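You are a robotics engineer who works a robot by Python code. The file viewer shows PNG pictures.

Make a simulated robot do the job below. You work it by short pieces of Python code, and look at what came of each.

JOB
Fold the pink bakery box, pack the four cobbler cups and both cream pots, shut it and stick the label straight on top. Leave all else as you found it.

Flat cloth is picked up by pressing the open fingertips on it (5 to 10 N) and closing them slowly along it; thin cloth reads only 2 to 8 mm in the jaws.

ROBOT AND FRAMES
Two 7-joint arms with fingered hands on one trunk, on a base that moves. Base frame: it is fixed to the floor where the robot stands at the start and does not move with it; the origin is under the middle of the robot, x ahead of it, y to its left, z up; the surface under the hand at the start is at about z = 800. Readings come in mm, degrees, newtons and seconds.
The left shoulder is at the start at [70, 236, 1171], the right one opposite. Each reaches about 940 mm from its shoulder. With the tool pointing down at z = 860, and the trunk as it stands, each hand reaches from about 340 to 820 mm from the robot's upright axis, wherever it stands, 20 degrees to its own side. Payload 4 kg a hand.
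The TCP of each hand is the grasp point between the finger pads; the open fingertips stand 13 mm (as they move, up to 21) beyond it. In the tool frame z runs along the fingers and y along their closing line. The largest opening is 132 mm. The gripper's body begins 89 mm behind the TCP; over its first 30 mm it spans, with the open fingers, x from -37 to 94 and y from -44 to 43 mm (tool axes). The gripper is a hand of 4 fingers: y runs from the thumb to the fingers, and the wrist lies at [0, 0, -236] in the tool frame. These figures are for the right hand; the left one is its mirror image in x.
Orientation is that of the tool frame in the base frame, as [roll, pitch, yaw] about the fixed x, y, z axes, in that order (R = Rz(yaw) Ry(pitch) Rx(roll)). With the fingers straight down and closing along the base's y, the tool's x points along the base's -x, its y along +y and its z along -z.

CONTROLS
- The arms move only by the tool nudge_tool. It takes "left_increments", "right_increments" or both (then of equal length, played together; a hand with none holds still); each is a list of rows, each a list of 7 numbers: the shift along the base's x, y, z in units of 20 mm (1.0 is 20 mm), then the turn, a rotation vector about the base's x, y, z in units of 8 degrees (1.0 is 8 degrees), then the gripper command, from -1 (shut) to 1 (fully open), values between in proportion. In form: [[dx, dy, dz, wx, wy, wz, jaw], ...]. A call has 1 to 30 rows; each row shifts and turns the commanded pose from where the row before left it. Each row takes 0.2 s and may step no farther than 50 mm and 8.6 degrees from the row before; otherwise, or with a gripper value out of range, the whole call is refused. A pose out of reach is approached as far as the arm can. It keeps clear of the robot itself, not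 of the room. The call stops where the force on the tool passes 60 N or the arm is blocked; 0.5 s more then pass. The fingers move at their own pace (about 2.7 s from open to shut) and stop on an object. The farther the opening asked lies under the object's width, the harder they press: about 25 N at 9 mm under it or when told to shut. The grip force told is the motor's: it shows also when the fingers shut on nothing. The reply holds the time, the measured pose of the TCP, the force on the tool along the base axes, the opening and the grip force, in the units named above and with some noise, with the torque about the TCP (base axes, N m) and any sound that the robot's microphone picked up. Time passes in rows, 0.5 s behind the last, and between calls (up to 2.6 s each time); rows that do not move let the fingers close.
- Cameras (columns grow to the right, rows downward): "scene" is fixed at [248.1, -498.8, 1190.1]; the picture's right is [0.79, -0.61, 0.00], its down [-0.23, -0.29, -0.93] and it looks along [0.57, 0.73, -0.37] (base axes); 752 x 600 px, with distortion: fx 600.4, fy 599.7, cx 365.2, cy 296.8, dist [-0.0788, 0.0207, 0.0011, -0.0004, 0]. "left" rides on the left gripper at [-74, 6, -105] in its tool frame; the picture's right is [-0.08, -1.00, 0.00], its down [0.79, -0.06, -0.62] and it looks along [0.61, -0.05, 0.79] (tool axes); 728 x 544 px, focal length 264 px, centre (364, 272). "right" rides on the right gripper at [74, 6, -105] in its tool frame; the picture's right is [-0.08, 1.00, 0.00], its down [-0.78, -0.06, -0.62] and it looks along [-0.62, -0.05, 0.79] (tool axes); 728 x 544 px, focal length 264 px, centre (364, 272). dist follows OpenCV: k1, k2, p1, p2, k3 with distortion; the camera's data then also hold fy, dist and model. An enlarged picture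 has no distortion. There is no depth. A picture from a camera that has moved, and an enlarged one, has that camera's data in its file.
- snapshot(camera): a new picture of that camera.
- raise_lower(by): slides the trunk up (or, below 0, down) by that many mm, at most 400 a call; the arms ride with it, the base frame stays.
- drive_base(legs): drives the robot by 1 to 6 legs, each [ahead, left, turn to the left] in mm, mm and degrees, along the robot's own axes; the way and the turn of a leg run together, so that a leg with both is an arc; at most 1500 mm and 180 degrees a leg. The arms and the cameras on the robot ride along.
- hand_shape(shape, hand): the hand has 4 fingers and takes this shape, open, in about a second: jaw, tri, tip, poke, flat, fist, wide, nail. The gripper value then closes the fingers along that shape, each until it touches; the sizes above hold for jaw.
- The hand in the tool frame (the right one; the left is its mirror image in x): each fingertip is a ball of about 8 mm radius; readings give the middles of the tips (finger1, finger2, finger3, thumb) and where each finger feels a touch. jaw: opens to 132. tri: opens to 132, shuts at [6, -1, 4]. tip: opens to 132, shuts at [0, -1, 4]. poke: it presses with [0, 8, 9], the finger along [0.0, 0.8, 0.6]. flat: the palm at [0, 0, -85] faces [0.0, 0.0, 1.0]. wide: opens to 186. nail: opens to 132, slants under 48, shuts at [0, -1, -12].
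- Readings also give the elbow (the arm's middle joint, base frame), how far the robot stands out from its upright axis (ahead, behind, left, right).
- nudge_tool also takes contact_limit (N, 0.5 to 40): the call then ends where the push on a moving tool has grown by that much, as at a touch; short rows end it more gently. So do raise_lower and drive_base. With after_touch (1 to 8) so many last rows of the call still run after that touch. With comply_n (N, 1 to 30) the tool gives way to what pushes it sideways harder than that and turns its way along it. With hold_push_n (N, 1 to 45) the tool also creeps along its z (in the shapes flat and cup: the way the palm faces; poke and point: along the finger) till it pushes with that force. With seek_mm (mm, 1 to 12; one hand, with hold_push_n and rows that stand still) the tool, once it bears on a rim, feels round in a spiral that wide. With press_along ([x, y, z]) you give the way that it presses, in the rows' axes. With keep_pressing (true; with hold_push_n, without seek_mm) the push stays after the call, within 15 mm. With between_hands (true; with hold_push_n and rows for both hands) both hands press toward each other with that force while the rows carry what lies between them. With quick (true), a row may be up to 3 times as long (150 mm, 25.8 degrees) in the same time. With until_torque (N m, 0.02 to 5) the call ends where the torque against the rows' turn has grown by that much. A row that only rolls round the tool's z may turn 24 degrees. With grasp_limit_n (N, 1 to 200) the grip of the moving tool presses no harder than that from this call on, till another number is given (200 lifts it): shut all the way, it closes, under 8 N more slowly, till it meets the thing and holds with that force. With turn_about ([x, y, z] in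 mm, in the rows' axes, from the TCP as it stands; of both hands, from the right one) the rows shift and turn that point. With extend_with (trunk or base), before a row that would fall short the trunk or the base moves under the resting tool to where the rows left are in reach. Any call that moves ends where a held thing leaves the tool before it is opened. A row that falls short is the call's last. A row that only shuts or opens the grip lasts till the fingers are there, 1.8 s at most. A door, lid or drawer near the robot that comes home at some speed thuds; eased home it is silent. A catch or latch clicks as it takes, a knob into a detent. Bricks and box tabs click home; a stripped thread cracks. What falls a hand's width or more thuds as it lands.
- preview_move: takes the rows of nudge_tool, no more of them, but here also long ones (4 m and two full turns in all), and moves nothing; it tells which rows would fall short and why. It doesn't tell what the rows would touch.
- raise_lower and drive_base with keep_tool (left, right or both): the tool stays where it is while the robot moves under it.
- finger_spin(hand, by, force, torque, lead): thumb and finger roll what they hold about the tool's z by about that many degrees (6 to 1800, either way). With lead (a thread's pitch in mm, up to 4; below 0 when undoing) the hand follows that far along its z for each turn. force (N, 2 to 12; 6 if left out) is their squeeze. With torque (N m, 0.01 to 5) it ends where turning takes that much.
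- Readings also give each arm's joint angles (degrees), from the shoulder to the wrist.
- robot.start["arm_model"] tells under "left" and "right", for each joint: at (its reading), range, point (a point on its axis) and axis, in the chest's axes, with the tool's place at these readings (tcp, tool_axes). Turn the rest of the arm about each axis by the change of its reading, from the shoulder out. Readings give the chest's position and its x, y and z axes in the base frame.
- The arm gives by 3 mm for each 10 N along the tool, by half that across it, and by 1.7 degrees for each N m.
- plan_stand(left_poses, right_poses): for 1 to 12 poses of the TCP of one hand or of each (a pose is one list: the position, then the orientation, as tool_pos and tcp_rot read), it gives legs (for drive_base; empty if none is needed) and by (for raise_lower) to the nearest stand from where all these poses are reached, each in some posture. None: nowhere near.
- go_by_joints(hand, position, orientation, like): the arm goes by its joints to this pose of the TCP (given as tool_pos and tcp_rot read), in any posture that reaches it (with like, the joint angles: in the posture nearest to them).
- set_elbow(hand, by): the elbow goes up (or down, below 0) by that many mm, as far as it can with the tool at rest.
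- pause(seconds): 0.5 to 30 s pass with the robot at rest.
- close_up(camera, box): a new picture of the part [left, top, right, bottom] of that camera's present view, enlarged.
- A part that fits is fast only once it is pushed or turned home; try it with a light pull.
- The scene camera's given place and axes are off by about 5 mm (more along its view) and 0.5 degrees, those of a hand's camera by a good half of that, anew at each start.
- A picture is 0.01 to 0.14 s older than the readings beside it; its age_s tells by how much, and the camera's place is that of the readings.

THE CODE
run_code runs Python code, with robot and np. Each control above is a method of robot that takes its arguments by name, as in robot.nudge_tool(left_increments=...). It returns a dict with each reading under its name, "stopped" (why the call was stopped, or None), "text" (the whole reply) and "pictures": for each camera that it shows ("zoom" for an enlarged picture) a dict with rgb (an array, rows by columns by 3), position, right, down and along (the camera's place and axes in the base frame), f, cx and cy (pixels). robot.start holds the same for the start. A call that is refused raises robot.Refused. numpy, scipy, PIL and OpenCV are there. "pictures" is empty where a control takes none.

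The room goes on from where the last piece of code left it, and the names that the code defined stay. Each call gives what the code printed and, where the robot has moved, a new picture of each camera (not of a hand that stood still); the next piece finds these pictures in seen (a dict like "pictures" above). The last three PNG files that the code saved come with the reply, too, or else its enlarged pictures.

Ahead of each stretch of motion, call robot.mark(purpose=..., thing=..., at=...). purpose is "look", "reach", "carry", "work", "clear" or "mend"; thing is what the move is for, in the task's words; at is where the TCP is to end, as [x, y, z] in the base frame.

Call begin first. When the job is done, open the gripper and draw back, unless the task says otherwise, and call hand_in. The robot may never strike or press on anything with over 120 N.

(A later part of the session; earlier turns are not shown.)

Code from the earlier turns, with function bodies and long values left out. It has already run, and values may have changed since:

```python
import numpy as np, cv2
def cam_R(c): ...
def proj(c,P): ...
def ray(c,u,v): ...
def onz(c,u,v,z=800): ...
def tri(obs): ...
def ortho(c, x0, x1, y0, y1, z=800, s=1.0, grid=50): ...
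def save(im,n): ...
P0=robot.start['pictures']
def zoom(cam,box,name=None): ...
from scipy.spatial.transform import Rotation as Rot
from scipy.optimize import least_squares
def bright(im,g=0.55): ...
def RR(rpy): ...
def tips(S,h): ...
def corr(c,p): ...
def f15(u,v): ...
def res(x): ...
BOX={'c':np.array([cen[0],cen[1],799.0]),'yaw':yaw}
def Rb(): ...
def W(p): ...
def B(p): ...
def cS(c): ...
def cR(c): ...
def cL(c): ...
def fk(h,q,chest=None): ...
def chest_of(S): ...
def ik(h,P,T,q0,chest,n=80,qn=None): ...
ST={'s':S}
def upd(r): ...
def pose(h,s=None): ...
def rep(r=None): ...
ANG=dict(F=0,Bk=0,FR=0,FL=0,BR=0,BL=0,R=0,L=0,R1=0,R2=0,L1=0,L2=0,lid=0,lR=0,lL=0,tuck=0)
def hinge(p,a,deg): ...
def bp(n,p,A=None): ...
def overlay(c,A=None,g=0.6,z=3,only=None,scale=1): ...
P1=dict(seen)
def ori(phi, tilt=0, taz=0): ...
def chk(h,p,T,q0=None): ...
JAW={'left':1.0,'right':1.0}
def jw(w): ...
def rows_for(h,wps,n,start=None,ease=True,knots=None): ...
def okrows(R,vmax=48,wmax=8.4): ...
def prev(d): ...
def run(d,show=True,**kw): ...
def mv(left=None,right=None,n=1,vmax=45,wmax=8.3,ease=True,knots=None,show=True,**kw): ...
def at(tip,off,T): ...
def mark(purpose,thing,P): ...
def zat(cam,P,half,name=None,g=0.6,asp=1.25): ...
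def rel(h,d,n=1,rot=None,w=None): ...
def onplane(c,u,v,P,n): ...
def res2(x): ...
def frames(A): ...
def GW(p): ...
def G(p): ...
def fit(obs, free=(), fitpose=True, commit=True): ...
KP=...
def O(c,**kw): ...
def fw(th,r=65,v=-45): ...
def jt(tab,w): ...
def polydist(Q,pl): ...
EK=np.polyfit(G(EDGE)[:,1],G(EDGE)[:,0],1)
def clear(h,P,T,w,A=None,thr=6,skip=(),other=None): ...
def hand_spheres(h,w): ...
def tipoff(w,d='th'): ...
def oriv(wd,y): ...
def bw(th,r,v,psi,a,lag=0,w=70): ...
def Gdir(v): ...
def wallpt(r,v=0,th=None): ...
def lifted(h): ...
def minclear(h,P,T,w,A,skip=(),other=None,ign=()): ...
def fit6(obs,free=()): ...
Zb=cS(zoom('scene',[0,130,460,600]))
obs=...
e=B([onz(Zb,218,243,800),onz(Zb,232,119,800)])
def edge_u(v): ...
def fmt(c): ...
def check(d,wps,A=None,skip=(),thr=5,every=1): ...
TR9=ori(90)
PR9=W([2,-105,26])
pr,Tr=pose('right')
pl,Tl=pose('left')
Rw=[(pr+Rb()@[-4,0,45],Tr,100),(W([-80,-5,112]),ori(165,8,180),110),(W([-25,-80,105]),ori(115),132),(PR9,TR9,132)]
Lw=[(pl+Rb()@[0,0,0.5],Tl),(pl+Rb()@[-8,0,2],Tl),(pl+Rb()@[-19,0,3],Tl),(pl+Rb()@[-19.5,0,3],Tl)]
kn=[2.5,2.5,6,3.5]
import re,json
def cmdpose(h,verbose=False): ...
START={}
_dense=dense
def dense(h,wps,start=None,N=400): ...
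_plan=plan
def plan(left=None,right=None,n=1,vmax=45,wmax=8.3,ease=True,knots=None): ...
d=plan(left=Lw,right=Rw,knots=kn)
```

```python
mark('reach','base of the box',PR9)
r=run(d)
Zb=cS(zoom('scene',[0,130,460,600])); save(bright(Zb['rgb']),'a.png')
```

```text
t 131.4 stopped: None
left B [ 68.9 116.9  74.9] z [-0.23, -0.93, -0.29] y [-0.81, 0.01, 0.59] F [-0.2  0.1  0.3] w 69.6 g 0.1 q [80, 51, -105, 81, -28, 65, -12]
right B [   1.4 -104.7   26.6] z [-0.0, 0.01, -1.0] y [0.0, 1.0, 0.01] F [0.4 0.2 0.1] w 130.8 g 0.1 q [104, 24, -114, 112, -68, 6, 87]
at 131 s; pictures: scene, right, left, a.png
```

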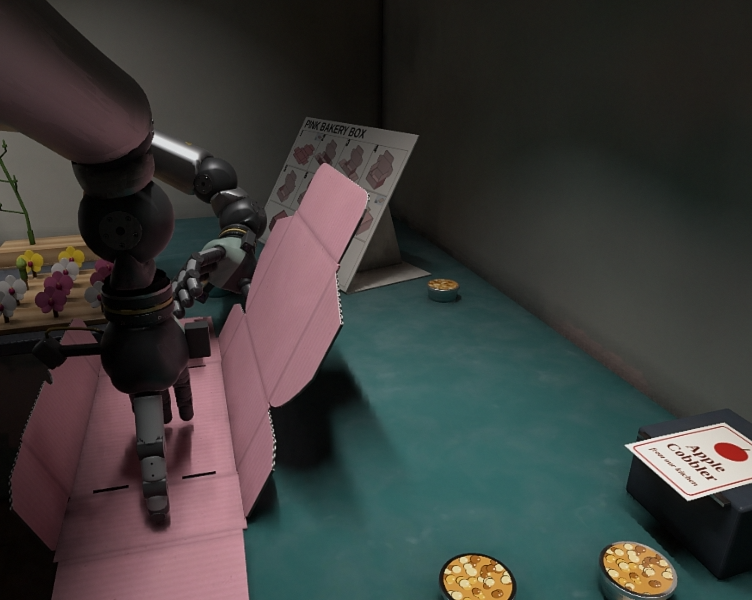

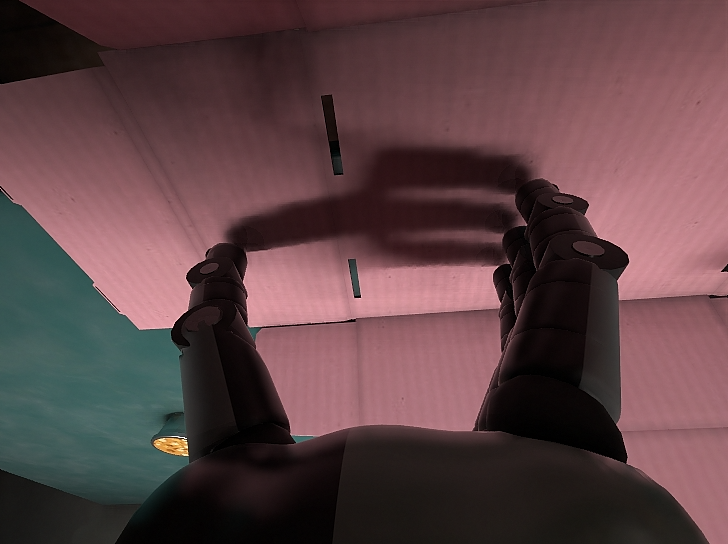

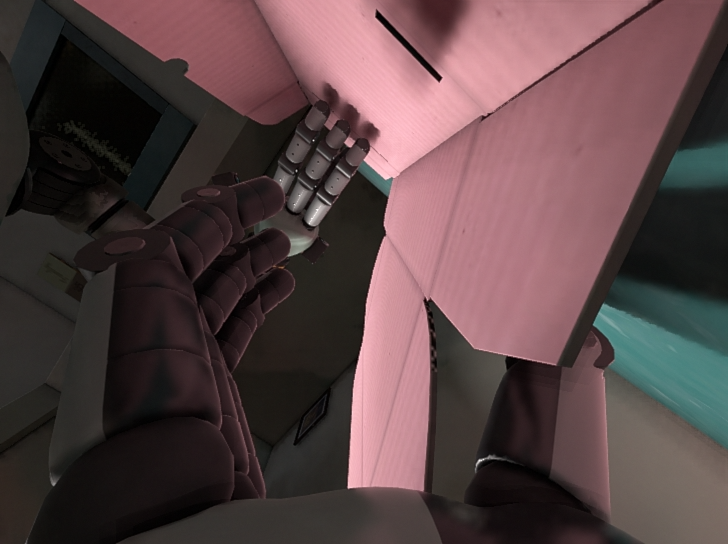

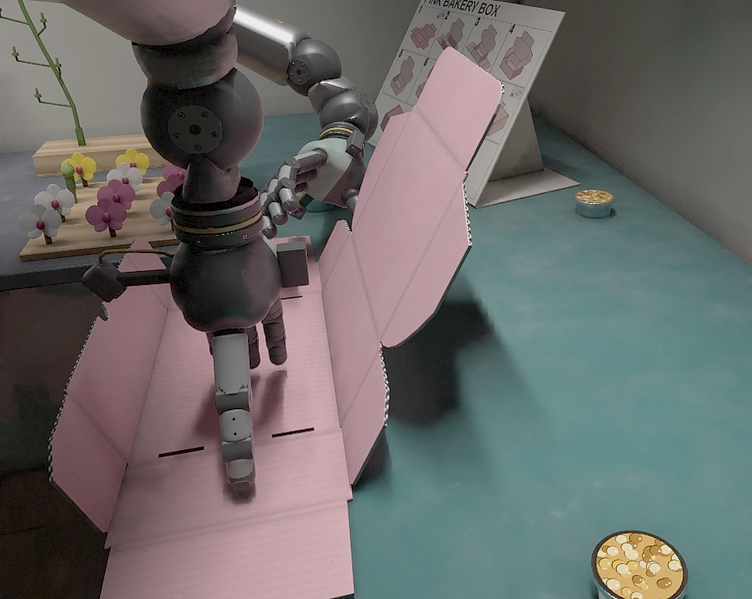

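```python
cl=cL(seen['left']);cr=cR(seen['right'])
KP.update(s1c=('base',(-58.3,-117.8,3)),s2c=('base',(57.6,-117.9,3)))
obs=O(Zb,outRF=(105,546),outRB=(353,498),inRB=(352,598),inLB=(310,237),s1a=(158,455),s2b=(314,428),s4b=(303,296),eFR1=(53,483),lidhR=(382,347),lf2R=(469,245),lidFR=(465,171),eBR1=(384,426),eBR0=(353,485),eBL1=(335,222))
fit(obs,free=['Bk','lid','F'])
obs2=O(cr,s1a=(332,94),s1b=(343,174),s2a=(356,258),s2b=(361,297),outRF=(100,53),inRB=(139,329))+O(cl,s4a=(375,13),s4b=(439,81),baseBL=(484,116),eBL2=(476,349),eBL1=(557,365))
fit(obs2,free=['Bk'],commit=False)
print([(v,round(edge_u(v),1)) for v in(-280,-250,-200,0,200,250,280)])
print('edge seen in slot',B(onz(cr,335,143,800)))
print(B(tips(ST['s'],'left'))[3],B(tips(ST['s'],'right')))
```

```text
centre(table frame) [-204.8  -23.4] yaw -21.4 {'Bk': 62.0, 'lid': -0.2, 'F': 68.0} res [1.6 0.4 1.9 1.2 0.8 0.3 0.5 0.3 2.1 2.1 4.2 0.4 0.8 4.2]
centre(table frame) [-206.2  -23.8] yaw -21.3 {'Bk': 61.2} res [0.4 0.3 0.4 0.9 2.3 0.6 1.2 1.5 1.4 2.4 2.3]
[(-280, np.float64(-34.9)), (-250, np.float64(-35.4)), (-200, np.float64(-36.4)), (0, np.float64(-40.3)), (200, np.float64(-44.2)), (250, np.float64(-45.2)), (280, np.float64(-45.8))]
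edge seen in slot [ -40. -116.    0.]
[115.  112.4  46.9] [[ -14.6  -28.8   22.4]
 [   9.1  -29.5   22.1]
 [  31.9  -29.9   21.6]
 [   5.5 -178.4   23.1]]
at 131 s; pictures: none, as the robot has not moved
```

```python
BOX['c']=BOX['c']+Gdir([-0.7,-0.2,0])
mark('work','base of the box',pose('right')[0]-[0,0,12])
r=run({'right_increments':rel('right',[0,0,-10],3)+rel('right',[0,0,0],6)},hold_push_n=28,keep_pressing=True)
to=tipoff(70)
def earpt(e,ang,s=55,h=36,A=None,off=8.5):
    sg=1 if e[1]=='L' else -1; t=1 if e[0]=='B' else -1
    A=dict(A or ANG);A[e]=ang
    return bp(e,[t*(80+h),sg*(119+s),-off],A)
def side_ori(sg,elev,roll,yaw=0):
    # wrist toward sg*v, raised by elev, swung toward +u by yaw; y = up rolled toward -u by roll
    e,ro,ya=np.radians([elev,roll,yaw])
    return oriv([np.cos(e)*np.sin(ya),sg*np.cos(e)*np.cos(ya),np.sin(e)],[-np.sin(ro),0,np.cos(ro)])
pr,Tr=pose('right');pl,Tl=pose('left')
TE=side_ori(1,22,30,8)
seq=[(0,earpt('BL',0,30,62,off=13),Tl),(0,earpt('BL',0,52,56,off=15),side_ori(1,20,42,10)),(0,earpt('BL',0,57,40,off=11),TE)]
seq+=[(a,earpt('BL',a,56,36),side_ori(1,22,30-a*0.12,8-a*0.08)) for a in(20,45,70,95,120,138,152)]
q=ST['s']['left_joint angles']
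for a,tp,T in seq:
    P=at(tp,to,T);q=chk('left',tp,T,q) if False else ik('left',P,T,q,chest_of(ST['s']))[0]
    print(a,tp,q.round(),fmt(clear('left',P,T,70,dict(ANG,BL=a),other=('right',pr,Tr,132))))
Lw=[(at(tp,to,T),T) for a,tp,T in seq]
d=plan(left=Lw,vmax=16);prev(d)
```

```text
t 133.4 stopped: None
left B [ 78.9 117.1  74.6] z [-0.25, -0.92, -0.29] y [-0.81, 0.03, 0.59] F [-0.1  0.2 -0.9] w 70.0 g 0.1 q [80, 51, -105, 81, -28, 65, -12]
right B [   8.3 -103.1   12.7] z [0.0, 0.01, -1.0] y [0.02, 1.0, 0.01] F [-3.9 -2.3 27.8] w 132.0 g 0.0 q [103, 24, -114, 111, -67, 4, 86]
    left_touch: [-, -, -, [-0.3, -36.1, 3.2]]
    right_touch: [[22.9, 74.4, 10.5], [-0.1, 75.2, 11.3], [-23.8, 75.0, 11.2], [-0.2, -77.7, 9.7]]
0 [122.3 149.   49.7] [ 77.  49. -98.  71. -49.  69. -30.] {'BL': [(4.7, 'thtip')]}
0 [121.3 171.   43.5] [ 73.  54. -90.  76. -51.  61. -17.] {}
0 [110.2 176.   31.2] [ 70.  56. -86.  79. -51.  56.  -4.] {'BL': [(2.7, 'thtip'), (3.9, 'thdist'), (4.8, 'thmid')]}
20 [ 88.7 175.2  38.2] [ 66.  61. -80.  87. -49.  52.   2.] {'BL': [(0.2, 'thtip'), (2.8, 'thdist')]}
45 [ 68.5 166.   48.9] [ 60.  64. -74.  95. -46.  47.  10.] {'BL': [(0.2, 'thtip'), (4.3, 'thdist')]}
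70 [ 53.6 148.   56.8] [ 55.  66. -69. 102. -43.  42.  19.] {'BL': [(0.2, 'thtip'), (5.1, 'thdist')]}
95 [ 46.8 124.6  60.4] [ 52.  66. -65. 107. -40.  37.  26.] {'BL': [(0.2, 'thtip'), (5.2, 'thdist')]}
120 [ 49.4 100.1  59. ] [ 50.  63. -63. 108. -39.  32.  32.] {'BL': [(0.2, 'thtip'), (4.6, 'thdist')]}
138 [56.9 84.4 55. ] [ 49.  61. -62. 108. -39.  29.  35.] {'BL': [(0.2, 'thtip'), (3.7, 'thdist')]}
152 [65.5 74.5 50.5] [ 49.  59. -61. 106. -39.  27.  37.] {'BL': [(0.2, 'thtip'), (2.8, 'thdist')]}
26 rows: every row is in reach
left fingertips at the last pose, as now bent (base frame): [[456.0, 139.0, 925.0], [477.0, 131.0, 930.0], [497.0, 123.0, 935.0], [505.0, 157.0, 851.0]]
at 133 s; pictures: scene, right
```

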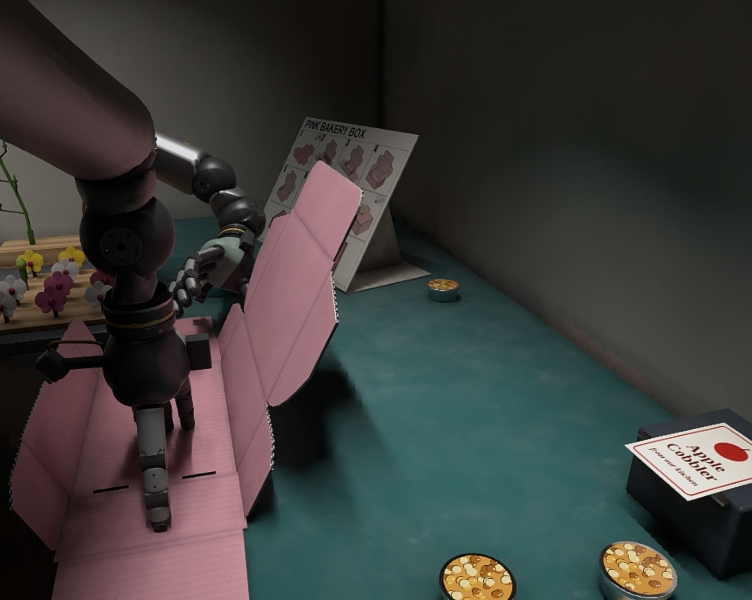

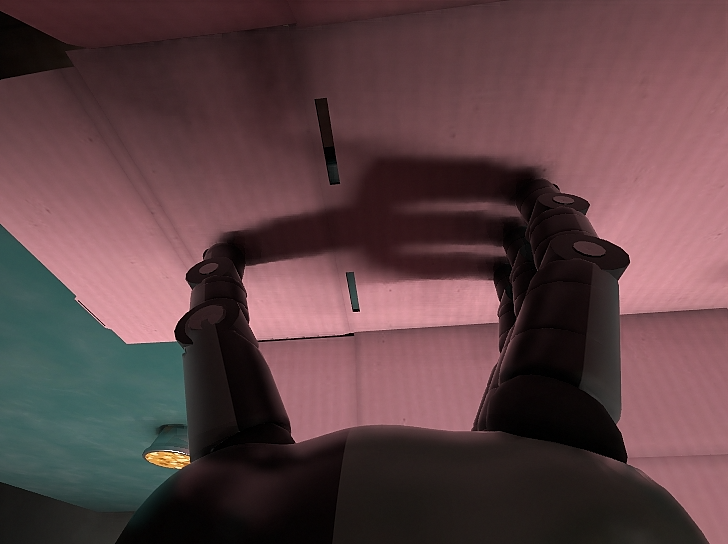

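```python
mark('work','back left ear of the box',Lw[-1][0])
r=run(d)
print(B(tips(r,'left'))[3])
cr=cR(robot.snapshot(camera='right')['pictures']['right'])
Zb=zat('scene',W([40,100,50]),110,'a.png')
```

```text
t 139.8 stopped: None
left B [57.  61.3 92.4] z [0.08, -0.92, -0.37] y [-0.19, -0.38, 0.9] F [-1.  -0.5 -0.1] w 69.3 g 0.0 q [70, 62, -90, 109, -21, 29, 45]
right B [   8.6 -103.1   12.9] z [0.0, 0.01, -1.0] y [0.02, 1.0, 0.01] F [-3.1 -4.1 28.6] w 131.9 g 0.0 q [103, 23, -114, 111, -68, 4, 87]
    left_touch: [-, -, -, [5.6, -50.4, 13.3]]
    right_touch: [[23.4, 74.5, 11.0], [0.1, 75.2, 10.7], [-22.5, 73.6, 11.3], [0.2, -76.5, 10.3]]
[66.  76.1 50.9]
at 140 s; pictures: scene, left, a.png
```

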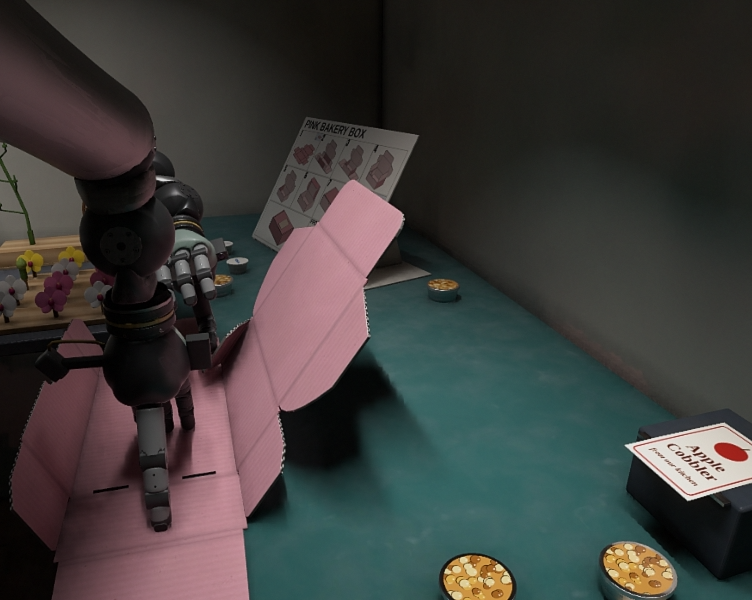

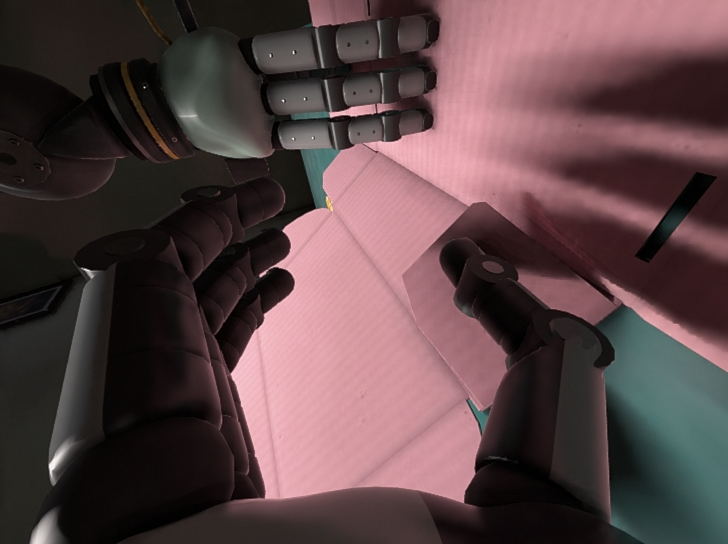

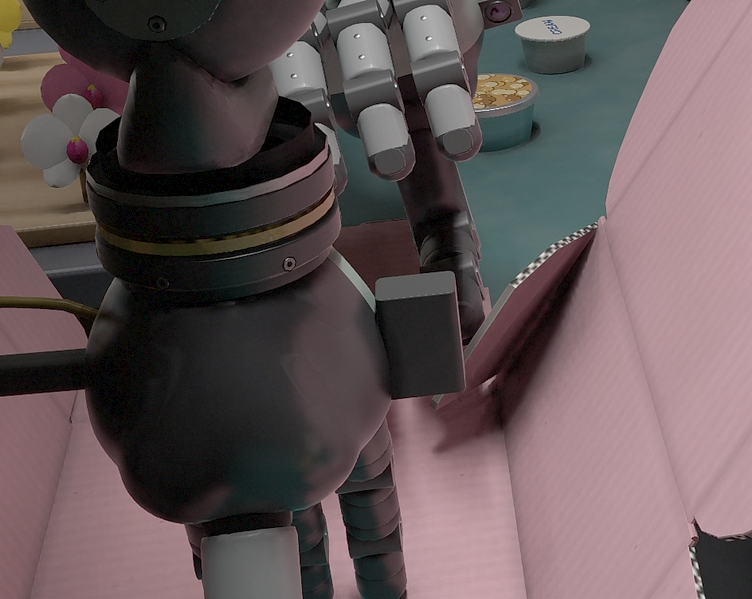

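```python
ANG.update(Bk=64,BL=70)
pr,Tr=pose('right')
T0=side_ori(1,22,5,-5)
pre=[([42,98,58],side_ori(1,22,12,-3)),([10,150,58],T0),([-60,218,48],T0),([-116,214,36],T0)]
seq=[(0,earpt('FL',0,57,38,off=12),T0)]+[(a,earpt('FL',a,56,36),side_ori(1,22,5-a*0.03,-8+a*0.08)) for a in(20,45,70,95,120,138,152)]
q=ST['s']['left_joint angles']
for a,tp,T in [(0,np.array(p_),T_) for p_,T_ in pre]+seq:
    P=at(tp,to,T);q=ik('left',P,T,q,chest_of(ST['s']))[0]
    print(a,tp,q.round(),fmt(clear('left',P,T,70,dict(ANG,FL=a),other=('right',pr,Tr,132))))
Lw1=[(at(tp,to,T),T) for tp,T in pre]+[(at(seq[0][1],to,T0),T0)]
Lw2=[(at(tp,to,T),T) for a,tp,T in seq[1:]]
d1=plan(left=Lw1,vmax=32);prev(d1)
```

```text
0 [42 98 58] [ 57.  66. -74. 111. -31.  31.  40.] {'BL': [(-10.9, 'thmid'), (-5.0, 'thprox')]}
0 [ 10 150  58] [ 48.  75. -65. 115. -31.  34.  45.] {}
0 [-60 218  48] [ 35.  90. -63. 120. -23.  43.  40.] {}
0 [-116  214   36] [ 25.  97. -64. 127. -14.  41.  37.] {}
0 [-107.2  176.    32. ] [ 23.  92. -59. 129. -16.  34.  38.] {'FL': [(2.3, 'thdist'), (2.3, 'thmid'), (3.7, 'thtip')]}
20 [-84.9 175.2  38.9] [ 22.  90. -55. 127. -18.  33.  42.] {'FL': [(0.2, 'thtip'), (2.3, 'thdist'), (5.8, 'thmid')]}
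45 [-63.6 166.   47.4] [ 24.  85. -50. 124. -26.  34.  43.] {'FL': [(0.2, 'thtip'), (3.9, 'thdist')]}
70 [-48.  148.   53.7] [ 27.  79. -47. 122. -33.  33.  44.] {'FL': [(0.2, 'thtip'), (5.0, 'thdist')]}
95 [-40.9 124.6  56.6] [ 31.  73. -47. 121. -38.  31.  45.] {'FL': [(0.2, 'thtip'), (5.3, 'thdist')]}
120 [-43.6 100.1  55.5] [ 34.  70. -50. 121. -40.  29.  46.] {'FL': [(0.2, 'thtip'), (4.8, 'thdist')]}
138 [-51.5  84.4  52.3] [ 36.  68. -52. 122. -41.  28.  46.] {'FL': [(0.2, 'thtip'), (3.9, 'thdist')]}
152 [-60.5  74.5  48.7] [ 36.  67. -53. 123. -40.  27.  46.] {'FL': [(0.2, 'thtip'), (3.1, 'thdist')]}
13 rows: every row is in reach
left fingertips at the last pose, as now bent (base frame): [[342.0, 291.0, 911.0], [364.0, 284.0, 913.0], [385.0, 277.0, 915.0], [382.0, 316.0, 833.0]]
at 140 s; pictures: scene
```

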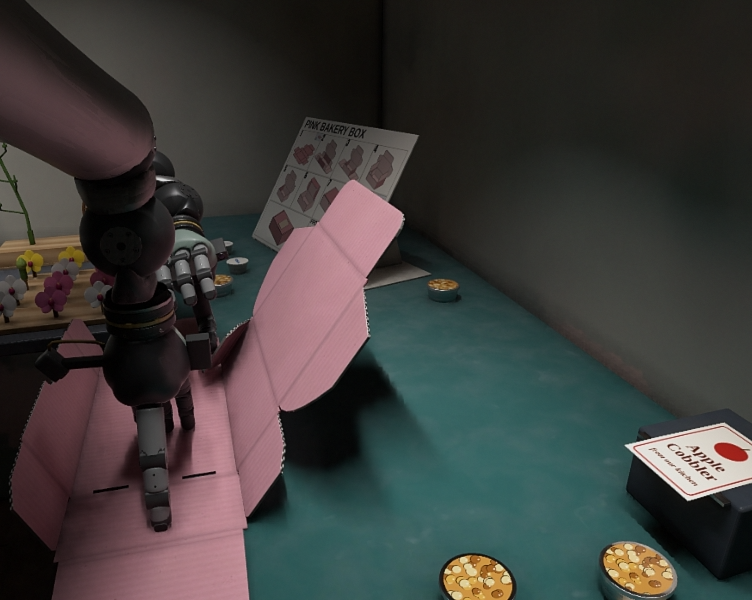

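```python
mark('reach','front left ear of the box',Lw1[-1][0])
r=run(d1,show=False); print(r['stopped'],B(tips(r,'left'))[3],G(r['left_elbow']))
cl0=cL(robot.snapshot(camera='left')['pictures']['left']); save(bright(cl0['rgb']),'b.png')
if not r['stopped']:
    mark('work','front left ear of the box',Lw2[-1][0])
    r=mv(left=Lw2,vmax=15)
Zb=zat('scene',W([0,100,50]),110,'a.png')
```

```text
None [-104.9  176.2   31.8] [-572.1  544.   356.4]
t 146.0 stopped: None
left B [-61.   61.9  91.8] z [-0.06, -0.93, -0.37] y [-0.04, -0.37, 0.93] F [ 1.4  1.2 -0.4] w 68.5 g 0.0 q [66, 71, -92, 124, -23, 28, 50]
right B [   8.  -102.4   13.8] z [0.0, 0.01, -1.0] y [0.02, 1.0, 0.01] F [-1.6 -1.6 28.8] w 131.2 g 0.1 q [103, 23, -115, 111, -67, 4, 87]
    left_touch: [-, -, -, [-4.8, -49.2, 13.8]]
    right_touch: [[22.1, 73.7, 11.0], [0.4, 75.7, 11.8], [-22.8, 75.2, 10.3], [0.1, -77.3, 10.0]]
at 146 s; pictures: scene, left, b.png, a.png
```

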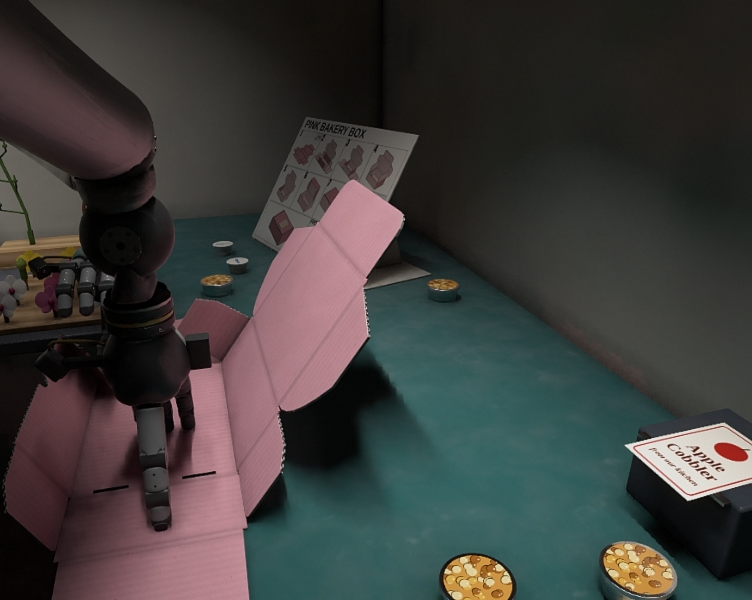

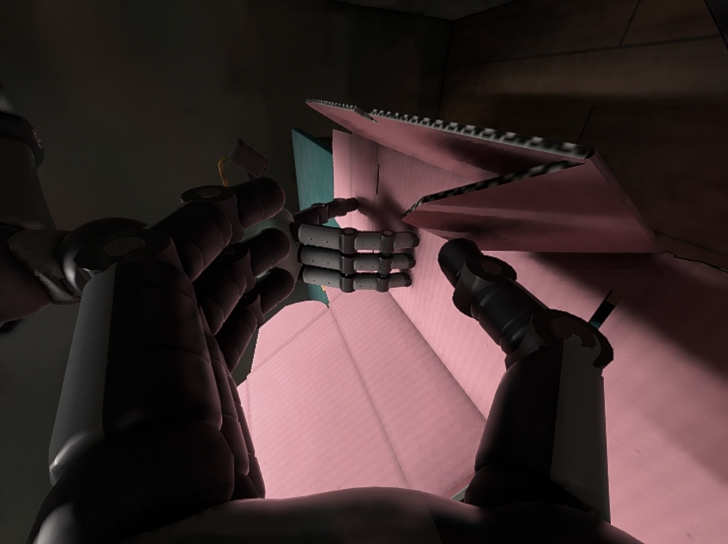

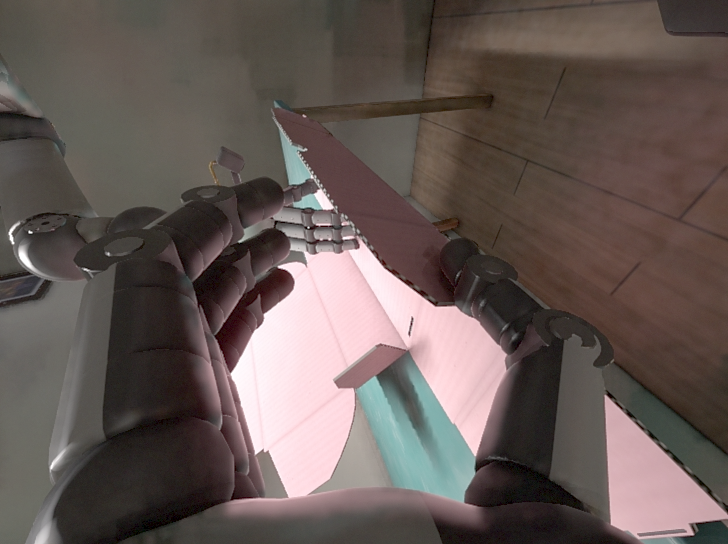

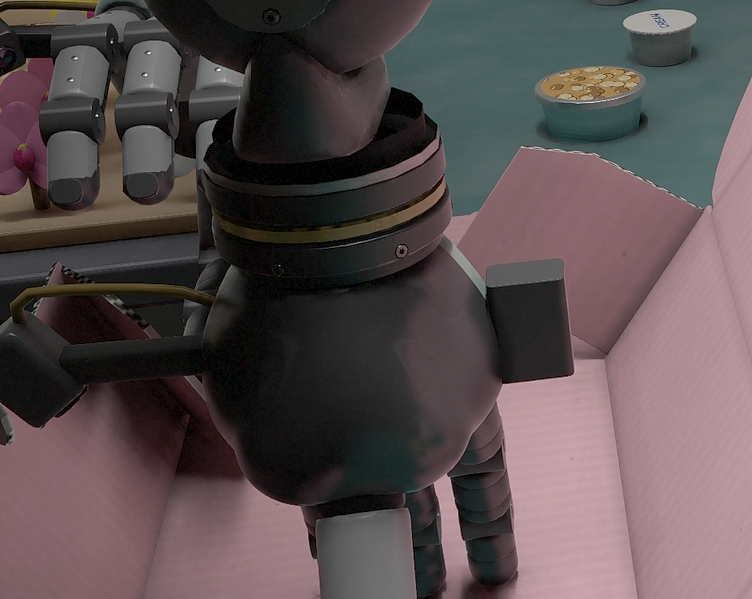

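```python
Zs=cS(zoom('scene',[0,130,460,600])); save(bright(Zs['rgb']),'a.png')
ANG['Bk']=55
fit(O(Zb,eBL1=(522,147),eBL2=(597,154),eBL3=(702,210),lidhL=(711,207),baseBL=(606,358)),free=['Bk','BL'],fitpose=False)
save(overlay(Zs),'b.png')
```

```text
centre(table frame) [-205.5  -23.6] yaw -21.4 {'Bk': 54.7, 'BL': 71.0} res [0.5 0.9 1.2 2.5 1. ]
at 146 s; pictures: a.png, b.png
```

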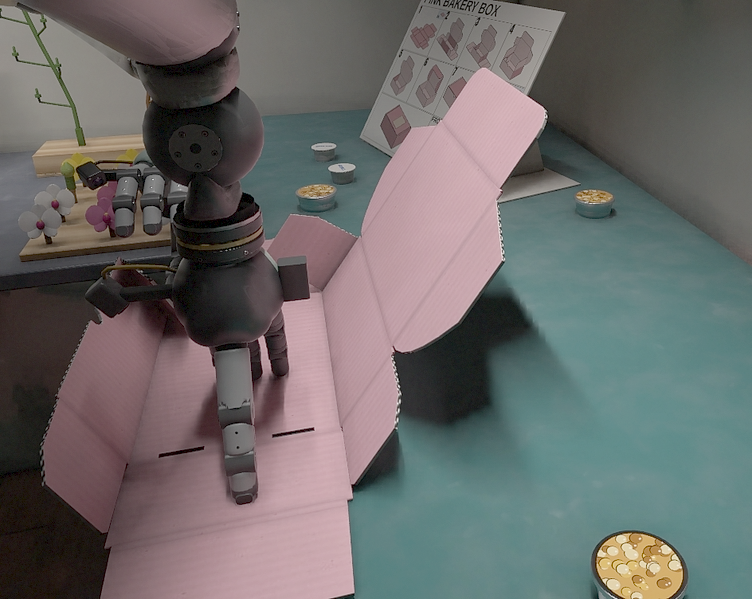

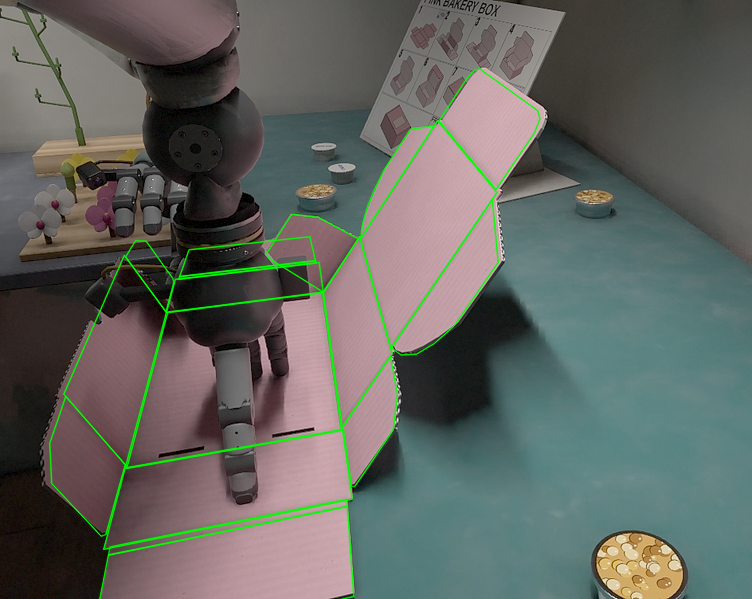

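```python
ANG.update(F=65,FL=71,Bk=54.5,BL=71)
def sideA(n,outer,mid,**k): return dict(ANG,**{n:outer,n+'1':mid/2,n+'2':mid/2},**k)
def Ppose(n,outer,mid,r=44,u=-65,pitch=0,yaw=0,lead=0):
    sg=1 if n=='L' else -1;A=sideA(n,outer,mid)
    c=bp(n+'2',[u,sg*(203.3+r),1.5],A);t=np.radians(outer+mid+lead)
    nrm=np.array([0,-sg*np.sin(t),np.cos(t)]);e=np.array([0,sg*np.cos(t),np.sin(t)])
    wd=np.array([-1.,0,0])+np.tan(np.radians(pitch))*nrm+np.tan(np.radians(yaw))*e
    T=oriv(wd,nrm);return at(c,[0,-1.5,4.5],T),T
pr,Tr=pose('right');q=ST['s']['left_joint angles']
for pitch,yaw in((0,0),(12,20),(12,35)):
  q=ST['s']['left_joint angles'];print(pitch,yaw)
  for o,m in[(0,0),(2,30),(3,60),(4,90),(30,75),(55,55),(75,38)]:
    P,T=Ppose('L',o,m,pitch=pitch*(1-(o+m)/60 if o+m<90 else -0.5),yaw=yaw);q,ep,er,mg,el=ik('left',P,T,q,chest_of(ST['s']))
    print(o,m,q.round(),'%.1f %.1f m%.0f'%(ep,er,mg),G(el).round(),fmt(clear('left',P,T,3,sideA('L',o,m),skip=('L2',),other=('right',pr,Tr,132))))
```

```text
0 0
0 0 [-35.  45. -44. 123.  62.  10.  19.] 0.0 0.0 m21 [-722.  427.  147.] {}
2 30 [-36.  46. -44. 129.  61.   8. -17.] 0.0 0.0 m15 [-724.  431.  152.] {}
3 60 [-36.  44. -45. 132.  61.   7. -53.] 0.0 0.0 m12 [-726.  423.  145.] {}
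4 90 [-34.  41. -48. 133.  60.   6. -88.] 0.0 0.0 m11 [-730.  406.  132.] {}
30 75 [ -34.   39.  -50.  139.   60.    4. -107.] 0.0 0.0 m5 [-732.  394.  123.] {}
55 55 [ -32.   33.  -53.  142.   59.    3. -121.] 0.0 0.0 m2 [-737.  366.  106.] {'F': [(-8.7, 'f1prox'), (-7.7, 'f1mid')], 'FL': [(-7.4, 'f1mid'), (-7.2, 'f1prox'), (-4.6, 'f1dist')]}
75 38 [ -31.   28.  -56.  143.   59.    3. -131.] 0.0 0.0 m1 [-739.  335.   89.] {'F': [(0.0, 'f1prox'), (1.0, 'f1mid')], 'FL': [(5.0, 'f1tip')]}
12 20
0 0 [-10.  76. -74. 129.  61.   1.  36.] 0.0 0.0 m15 [-603.  526.  260.] {}
2 30 [-19.  75. -65. 138.  63.  -9.  -3.] 0.0 0.0 m6 [-617.  525.  257.] {}
3 60 [  25.   69. -115.  144.   84.  -18.  -44.] 0.8 0.1 m0 [-540.  511.  230.] {}
4 90 [  3.  58. -89. 144.  84. -22. -88.] 14.4 1.7 m0 [-581.  475.  163.] {}
30 75 [  -8.   43.  -75.  144.   84.  -20. -115.] 34.8 4.2 m0 [-623.  412.  101.] {}
55 55 [ -13.   27.  -70.  144.   84.  -17. -136.] 41.8 5.2 m0 [-651.  328.   56.] {'FL': [(1.8, 'f1dist'), (1.8, 'f1mid')]}
75 38 [ -15.   15.  -69.  144.   84.  -15. -150.] 36.8 4.7 m0 [-668.  259.   39.] {}
12 35
0 0 [  1.  83. -80. 123.  51.  14.  46.] 0.0 0.0 m21 [-585.  538.  303.] {'table': [(5.0, 'f3tip')]}
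2 30 [ -3.  91. -74. 138.  46.  -7.  15.] 0.0 0.0 m6 [-584.  544.  348.] {}
3 60 [  69.   82. -147.  144.   56.  -26.  -18.] 24.0 2.6 m0 [-539.  538.  324.] {}
4 90 [ 10.  55. -86. 144.  84. -45. -89.] 49.5 3.5 m0 [-551.  463.  152.] {}
30 75 [ -17.   11.  -51.  144.   84.  -35. -150.] 60.7 5.6 m0 [-675.  236.   37.] {}
55 55 [ -21.   -9.  -53.  144.   84.  -24. -172.] 54.5 6.2 m0 [-693.  118.   49.] {}
75 38 [ -23.   -9.  -59.  144.   84.  -17. -172.] 43.8 6.0 m0 [-705.  116.   54.] {}
at 146 s; pictures: none, as the robot has not moved
```

```python
ch=chest_of(ST['s'])
PATH=[(0,0),(2,25),(3,50),(4,72),(6,92),(25,74),(45,52),(62,36)]
for dz in(100,160):
  q=np.array(ST['s']['left_joint angles']);print(dz)
  for o,m in PATH:
    P,T=Ppose('L',o,m,r=47);q,ep,er,mg,el=ik('left',P,T,q,(ch[0]+[0,0,dz],ch[1]))
    print(o,m,q.round(),'%.1f %.1f m%.0f'%(ep,er,mg),G(el).round(),fmt(clear('left',P,T,3,sideA('L',o,m),skip=('L2',),other=('right',pr,Tr,132),thr=10)))
rp=lambda T: Rot.from_matrix(T).as_euler('xyz',degrees=True).tolist()
print(robot.plan_stand(left_poses=[list(Ppose('L',o,m,r=47)[0])+rp(Ppose('L',o,m,r=47)[1]) for o,m in PATH],right_poses=[list(pr)+rp(Tr)])['text'])
im=P0['left']['rgb']; save(bright(cv2.resize(P1['left']['rgb'][200:,:364],None,fx=2,fy=2),0.5),'a.png')
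```

```text
100
0 0 [-32.  35. -41. 102.  57.  19.  28.] 0.0 0.0 m27 [-726.  376.  207.] {}
2 25 [-34.  36. -40. 107.  56.  17.  -2.] 0.0 0.0 m28 [-733.  382.  215.] {}
3 50 [-34.  36. -42. 111.  56.  15. -32.] 0.0 0.0 m28 [-734.  383.  216.] {}
4 72 [-33.  35. -43. 114.  57.  15. -58.] 0.0 0.0 m27 [-735.  377.  212.] {}
6 92 [-33.  33. -45. 114.  57.  14. -83.] 0.0 0.0 m27 [-735.  367.  205.] {}
25 74 [-33.  34. -46. 119.  58.  12. -87.] 0.0 0.0 m25 [-735.  372.  208.] {}
45 52 [-32.  34. -48. 124.  58.  10. -90.] 0.0 0.0 m20 [-735.  369.  206.] {'F': [(4.2, 'f1prox'), (5.2, 'f1mid')], 'FL': [(2.3, 'f1prox'), (3.3, 'f1mid'), (8.3, 'f1dist')]}
62 36 [-32.  31. -50. 126.  58.  10. -96.] 0.0 0.0 m18 [-736.  356.  199.] {'F': [(8.6, 'f1prox'), (9.6, 'f1mid')], 'FL': [(1.8, 'f1dist'), (2.6, 'f1mid'), (5.0, 'f1tip')]}
160
0 0 [-28.  27. -39.  87.  55.  26.  33.] 0.0 0.0 m29 [-719.  337.  241.] {}
2 25 [-31.  28. -38.  94.  53.  24.   2.] 0.0 0.0 m31 [-731.  344.  250.] {}
3 50 [-32.  29. -39.  98.  53.  22. -27.] 0.0 0.0 m31 [-734.  347.  253.] {}
4 72 [-31.  28. -40. 100.  53.  21. -53.] 0.0 0.0 m31 [-735.  343.  251.] {}
6 92 [-31.  27. -42. 101.  54.  21. -77.] 0.0 0.0 m30 [-734.  335.  247.] {}
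25 74 [-31.  29. -44. 107.  55.  18. -81.] 0.0 0.0 m29 [-736.  343.  252.] {}
45 52 [-32.  29. -46. 111.  56.  16. -83.] 0.0 0.0 m28 [-736.  344.  253.] {'F': [(4.2, 'f1prox'), (5.2, 'f1mid')], 'FL': [(2.3, 'f1prox'), (3.3, 'f1mid'), (8.3, 'f1dist')]}
62 36 [-31.  27. -48. 113.  56.  15. -88.] 0.0 0.0 m28 [-737.  335.  248.] {'F': [(8.6, 'f1prox'), (9.6, 'f1mid')], 'FL': [(1.8, 'f1dist'), (2.6, 'f1mid'), (5.0, 'f1tip')]}
legs: []
by: 100.0
at 146 s; pictures: scene, a.png
```

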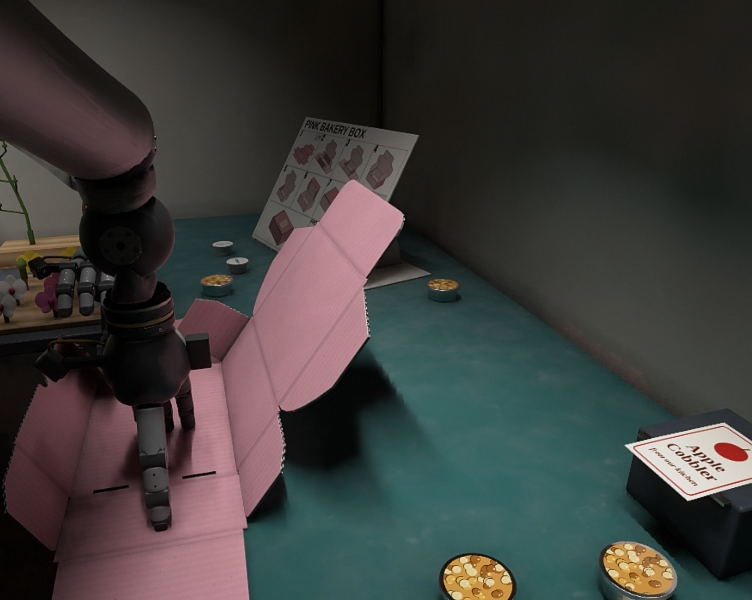

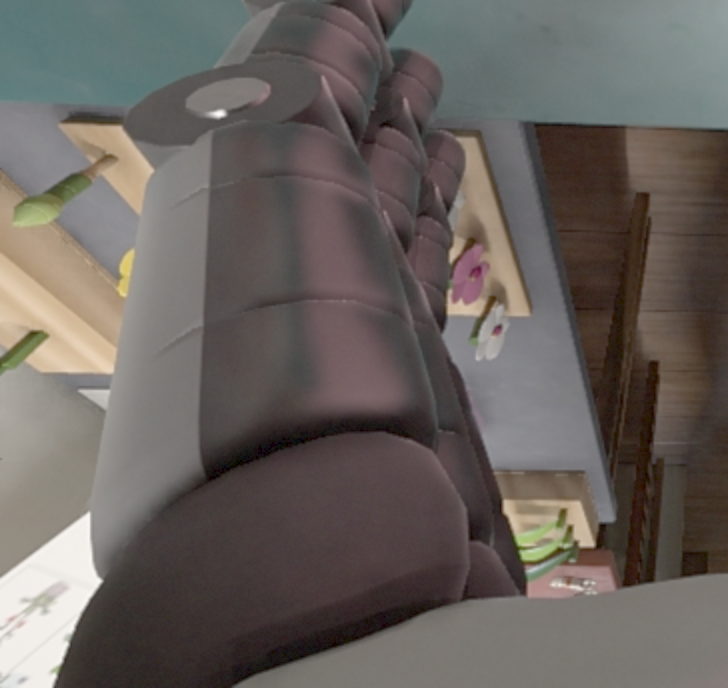

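```python
PP,TP=Ppose('L',0,0,r=47)
mark('reach','left side wall of the box',PP)
r=upd(robot.raise_lower(by=120,keep_tool='both'));rep()
T1=side_ori(1,22,3,-10);T2=side_ori(1,22,0,-25);T3=side_ori(1,20,0,-60);T4=side_ori(1,8,0,-88)
Lw=[(at([-40,100,58],to,T1),T1,70),(at([-15,165,62],to,T2),T2,70),(W([-85,240,75]),T3,55),(W([-118,250,25]),T4,46),(PP+Rb()@[-32,0,0],TP,46),(PP,TP,46)]
d=plan(left=Lw,vmax=35);prev(d);check(d,dict(left=Lw))
```

```text
t 148.5 stopped: None
left B [-60.4  61.5  91.5] z [-0.06, -0.93, -0.37] y [-0.04, -0.37, 0.93] F [-0.3 -0.6  0.2] w 70.1 g 0.1 q [57, 62, -100, 109, -16, 30, 38]
right B [   8.2 -102.4   13.8] z [0.0, 0.01, -1.0] y [0.02, 1.0, 0.01] F [-3.8 -3.2 30.1] w 131.3 g 0.0 q [90, 19, -122, 101, -59, -5, 80]
    left_touch: [-, -, -, [-5.9, -50.3, 14.2]]
    right_touch: [[23.0, 75.9, 10.8], [-0.1, 73.4, 10.6], [-23.3, 75.0, 10.9], [-0.6, -77.2, 9.5]]
17 rows: every row is in reach
left fingertips at the last pose, as now bent (base frame): [[440.0, 346.0, 846.0], [449.0, 367.0, 846.0], [457.0, 389.0, 846.0], [448.0, 368.0, 758.0]]
0 {'left': {'FL': (-11.9, 'thprox')}}
1 {'left': {'FL': (-9.6, 'thprox')}}
2 {'left': {'FL': (-9.5, 'thmid')}}
3 {'left': {'FL': (-3.6, 'thdist')}}
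at 149 s; pictures: scene
```

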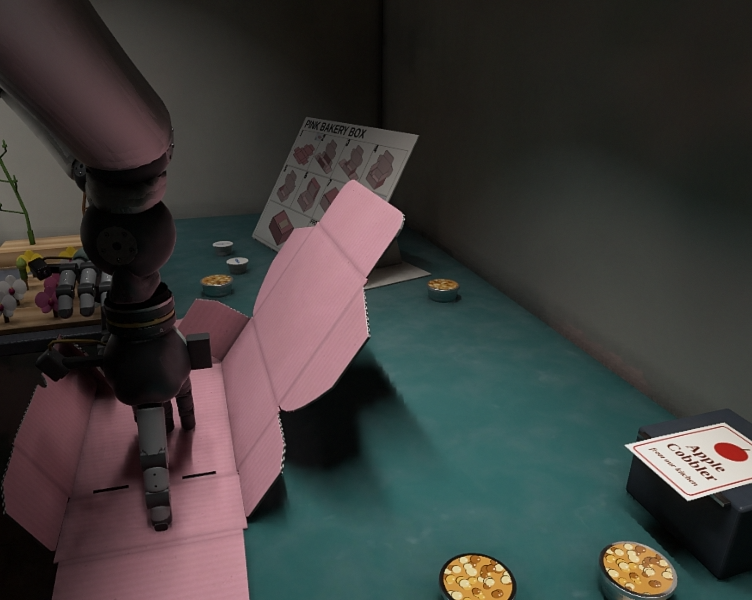

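```python
r=run(d)
print(B(tips(r,'left')),G(r['left_elbow']))
cl=cL(robot.snapshot(camera='left')['pictures']['left']); save(overlay(cl,scale=1.5),'a.png')
```

```text
t 152.4 stopped: None
left B [-69.2 250.    3.8] z [1.0, 0.0, 0.0] y [-0.0, -0.0, 1.0] F [ 0.  -0.3  0.5] w 45.2 g 0.0 q [-16, 40, -66, 94, 77, 11, 38]
right B [   8.3 -102.4   13.8] z [0.0, 0.01, -1.0] y [0.02, 1.0, 0.01] F [-3.5 -3.3 29.2] w 130.9 g 0.0 q [90, 19, -122, 100, -58, -5, 80]
    right_touch: [[22.1, 73.8, 11.6], [-0.3, 74.2, 10.9], [-23.8, 74.9, 11.5], [0.0, -79.0, 9.4]]
[[-64.3 226.8  34.4]
 [-64.  250.4  34.3]
 [-63.6 273.2  34.7]
 [-65.  250.3 -28.8]] [-655.7  398.9  218.4]
at 152 s; pictures: scene, left, a.png
```

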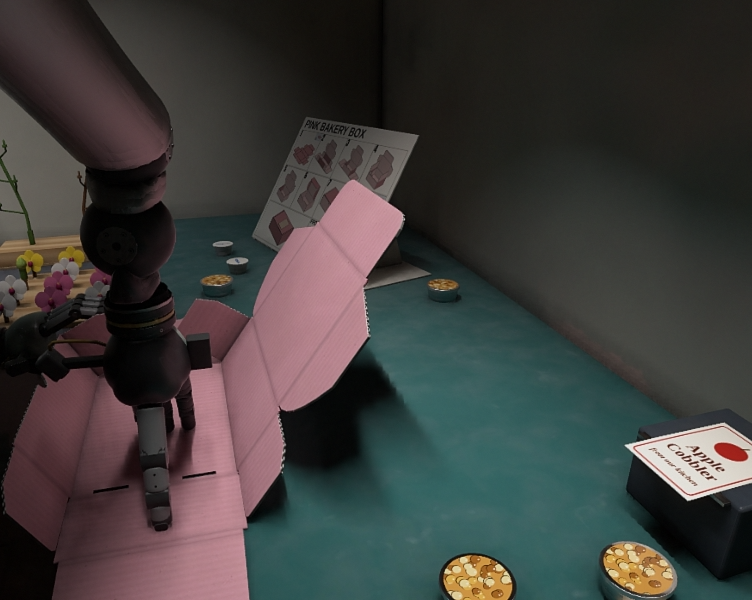

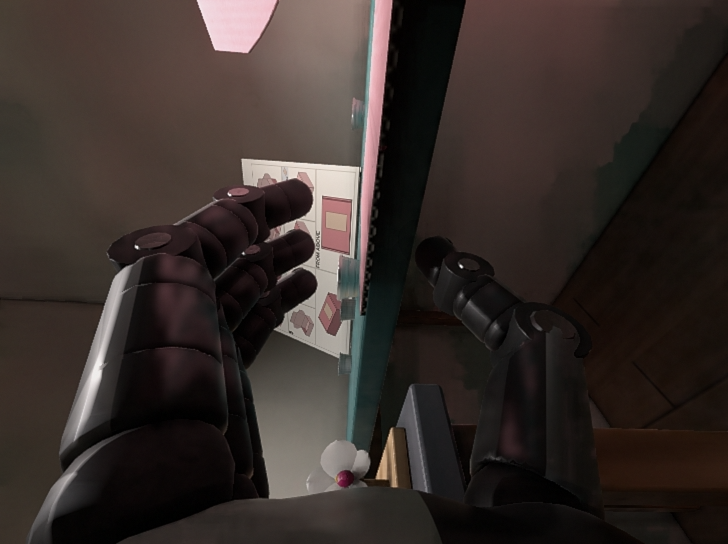

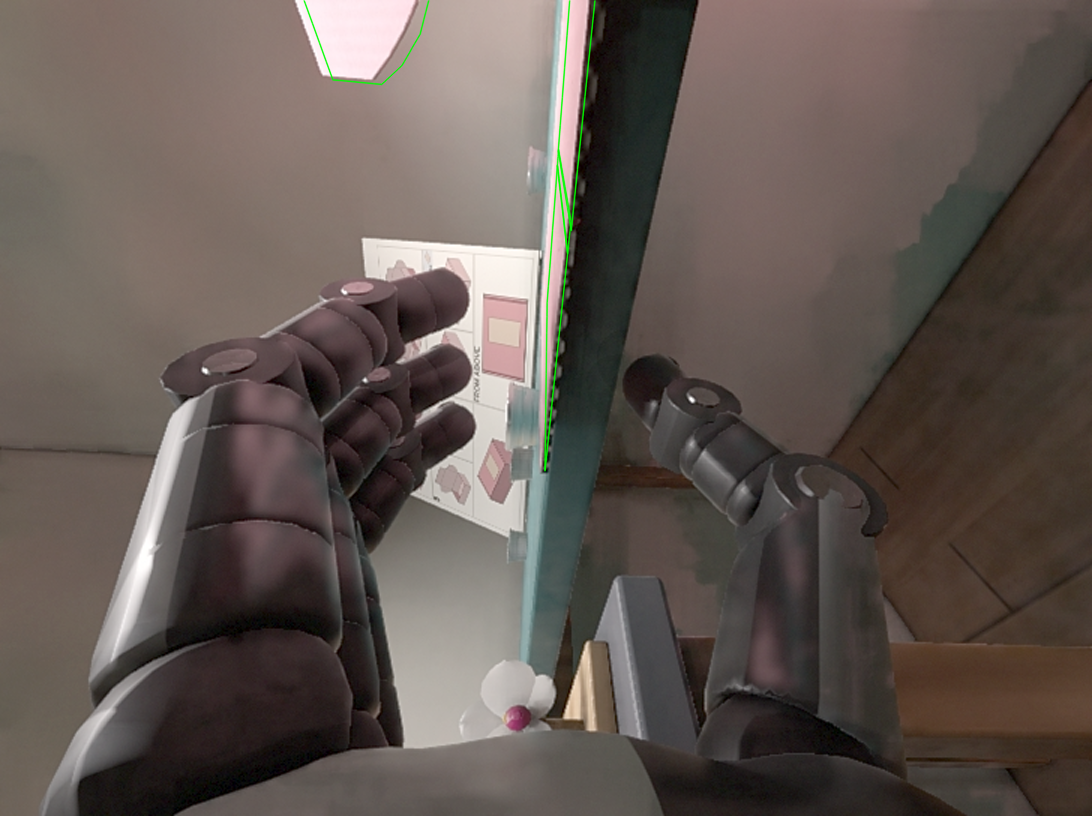

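```python
Zc3=zoom('left',[300,175,390,265]); save(bright(np.rot90(Zc3['rgb'],-1).copy(),1.0),'b.png')
mark('work','left side wall of the box',Ppose('L',6,92,r=47)[0])
r=run({'left_increments':[[0,0,0,0,0,0,-1.0]]*2},grasp_limit_n=200)
Lw=[Ppose('L',o,m,r=47,lead=l) for o,m,l in[(1,12,3),(2,25,5),(3,50,5),(4,72,5),(5,92,5)]]
d=plan(left=Lw,wmax=7);prev(d)
r=run(d); print(r['left_torque'],r['left_fingertips'])
cr=cR(robot.snapshot(camera='right')['pictures']['right'])
Zb=zat('scene',W([0,200,40]),90,'a.png')
```

```text
t 155.1 stopped: None
left B [-68.9 250.9   3.9] z [1.0, 0.0, 0.0] y [-0.0, -0.01, 1.0] F [ 2.1 -0.2  0.6] w 0.0 g 25.3 q [-16, 40, -66, 94, 77, 11, 38]
right B [   8.3 -102.2   13.8] z [0.0, 0.01, -1.0] y [0.02, 1.0, 0.01] F [-2.1 -2.6 30.1] w 131.9 g 0.1 q [90, 19, -122, 100, -59, -5, 80]
    left_touch: [[-22.4, -0.2, 5.5], [0.1, -0.1, 4.2], [22.7, 0.0, 5.5], [0.2, -2.6, 2.7]]
    right_touch: [[23.4, 74.9, 11.3], [-0.4, 75.6, 10.7], [-22.6, 74.9, 10.8], [0.0, -77.1, 9.7]]
17 rows: every row is in reach
left fingertips at the last pose, as now bent (base frame): [[428.0, 318.0, 833.0], [426.0, 314.0, 856.0], [426.0, 310.0, 878.0], [430.0, 328.0, 859.0]]
t 158.8 stopped: None
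left B [-68.6 199.7  57.3] z [1.0, 0.0, -0.0] y [0.0, -0.98, -0.21] F [0.4 3.2 0.3] w 0.0 g 25.2 q [-24, 37, -58, 109, 68, 12, -81]
right B [   9.  -103.9   13.7] z [0.0, 0.01, -1.0] y [0.02, 1.0, 0.01] F [-2.5 -1.9 28.5] w 132.0 g 0.0 q [90, 19, -122, 100, -59, -5, 80]
    left_touch: [[-23.1, 0.0, 5.1], [-0.4, -0.1, 4.6], [23.3, -1.9, 6.2], [0.1, -2.8, 3.1]]
    right_touch: [[23.1, 74.7, 11.0], [0.2, 73.7, 10.3], [-23.0, 74.0, 10.6], [-0.5, -77.0, 9.7]]
[0.0, -0.01, -0.04] [[-23.0, 6.0, 4.8], [0.2, 4.9, 5.4], [22.4, 4.7, 5.9], [-0.4, -10.6, 3.2]]
at 159 s; pictures: scene, left, b.png, a.png
```

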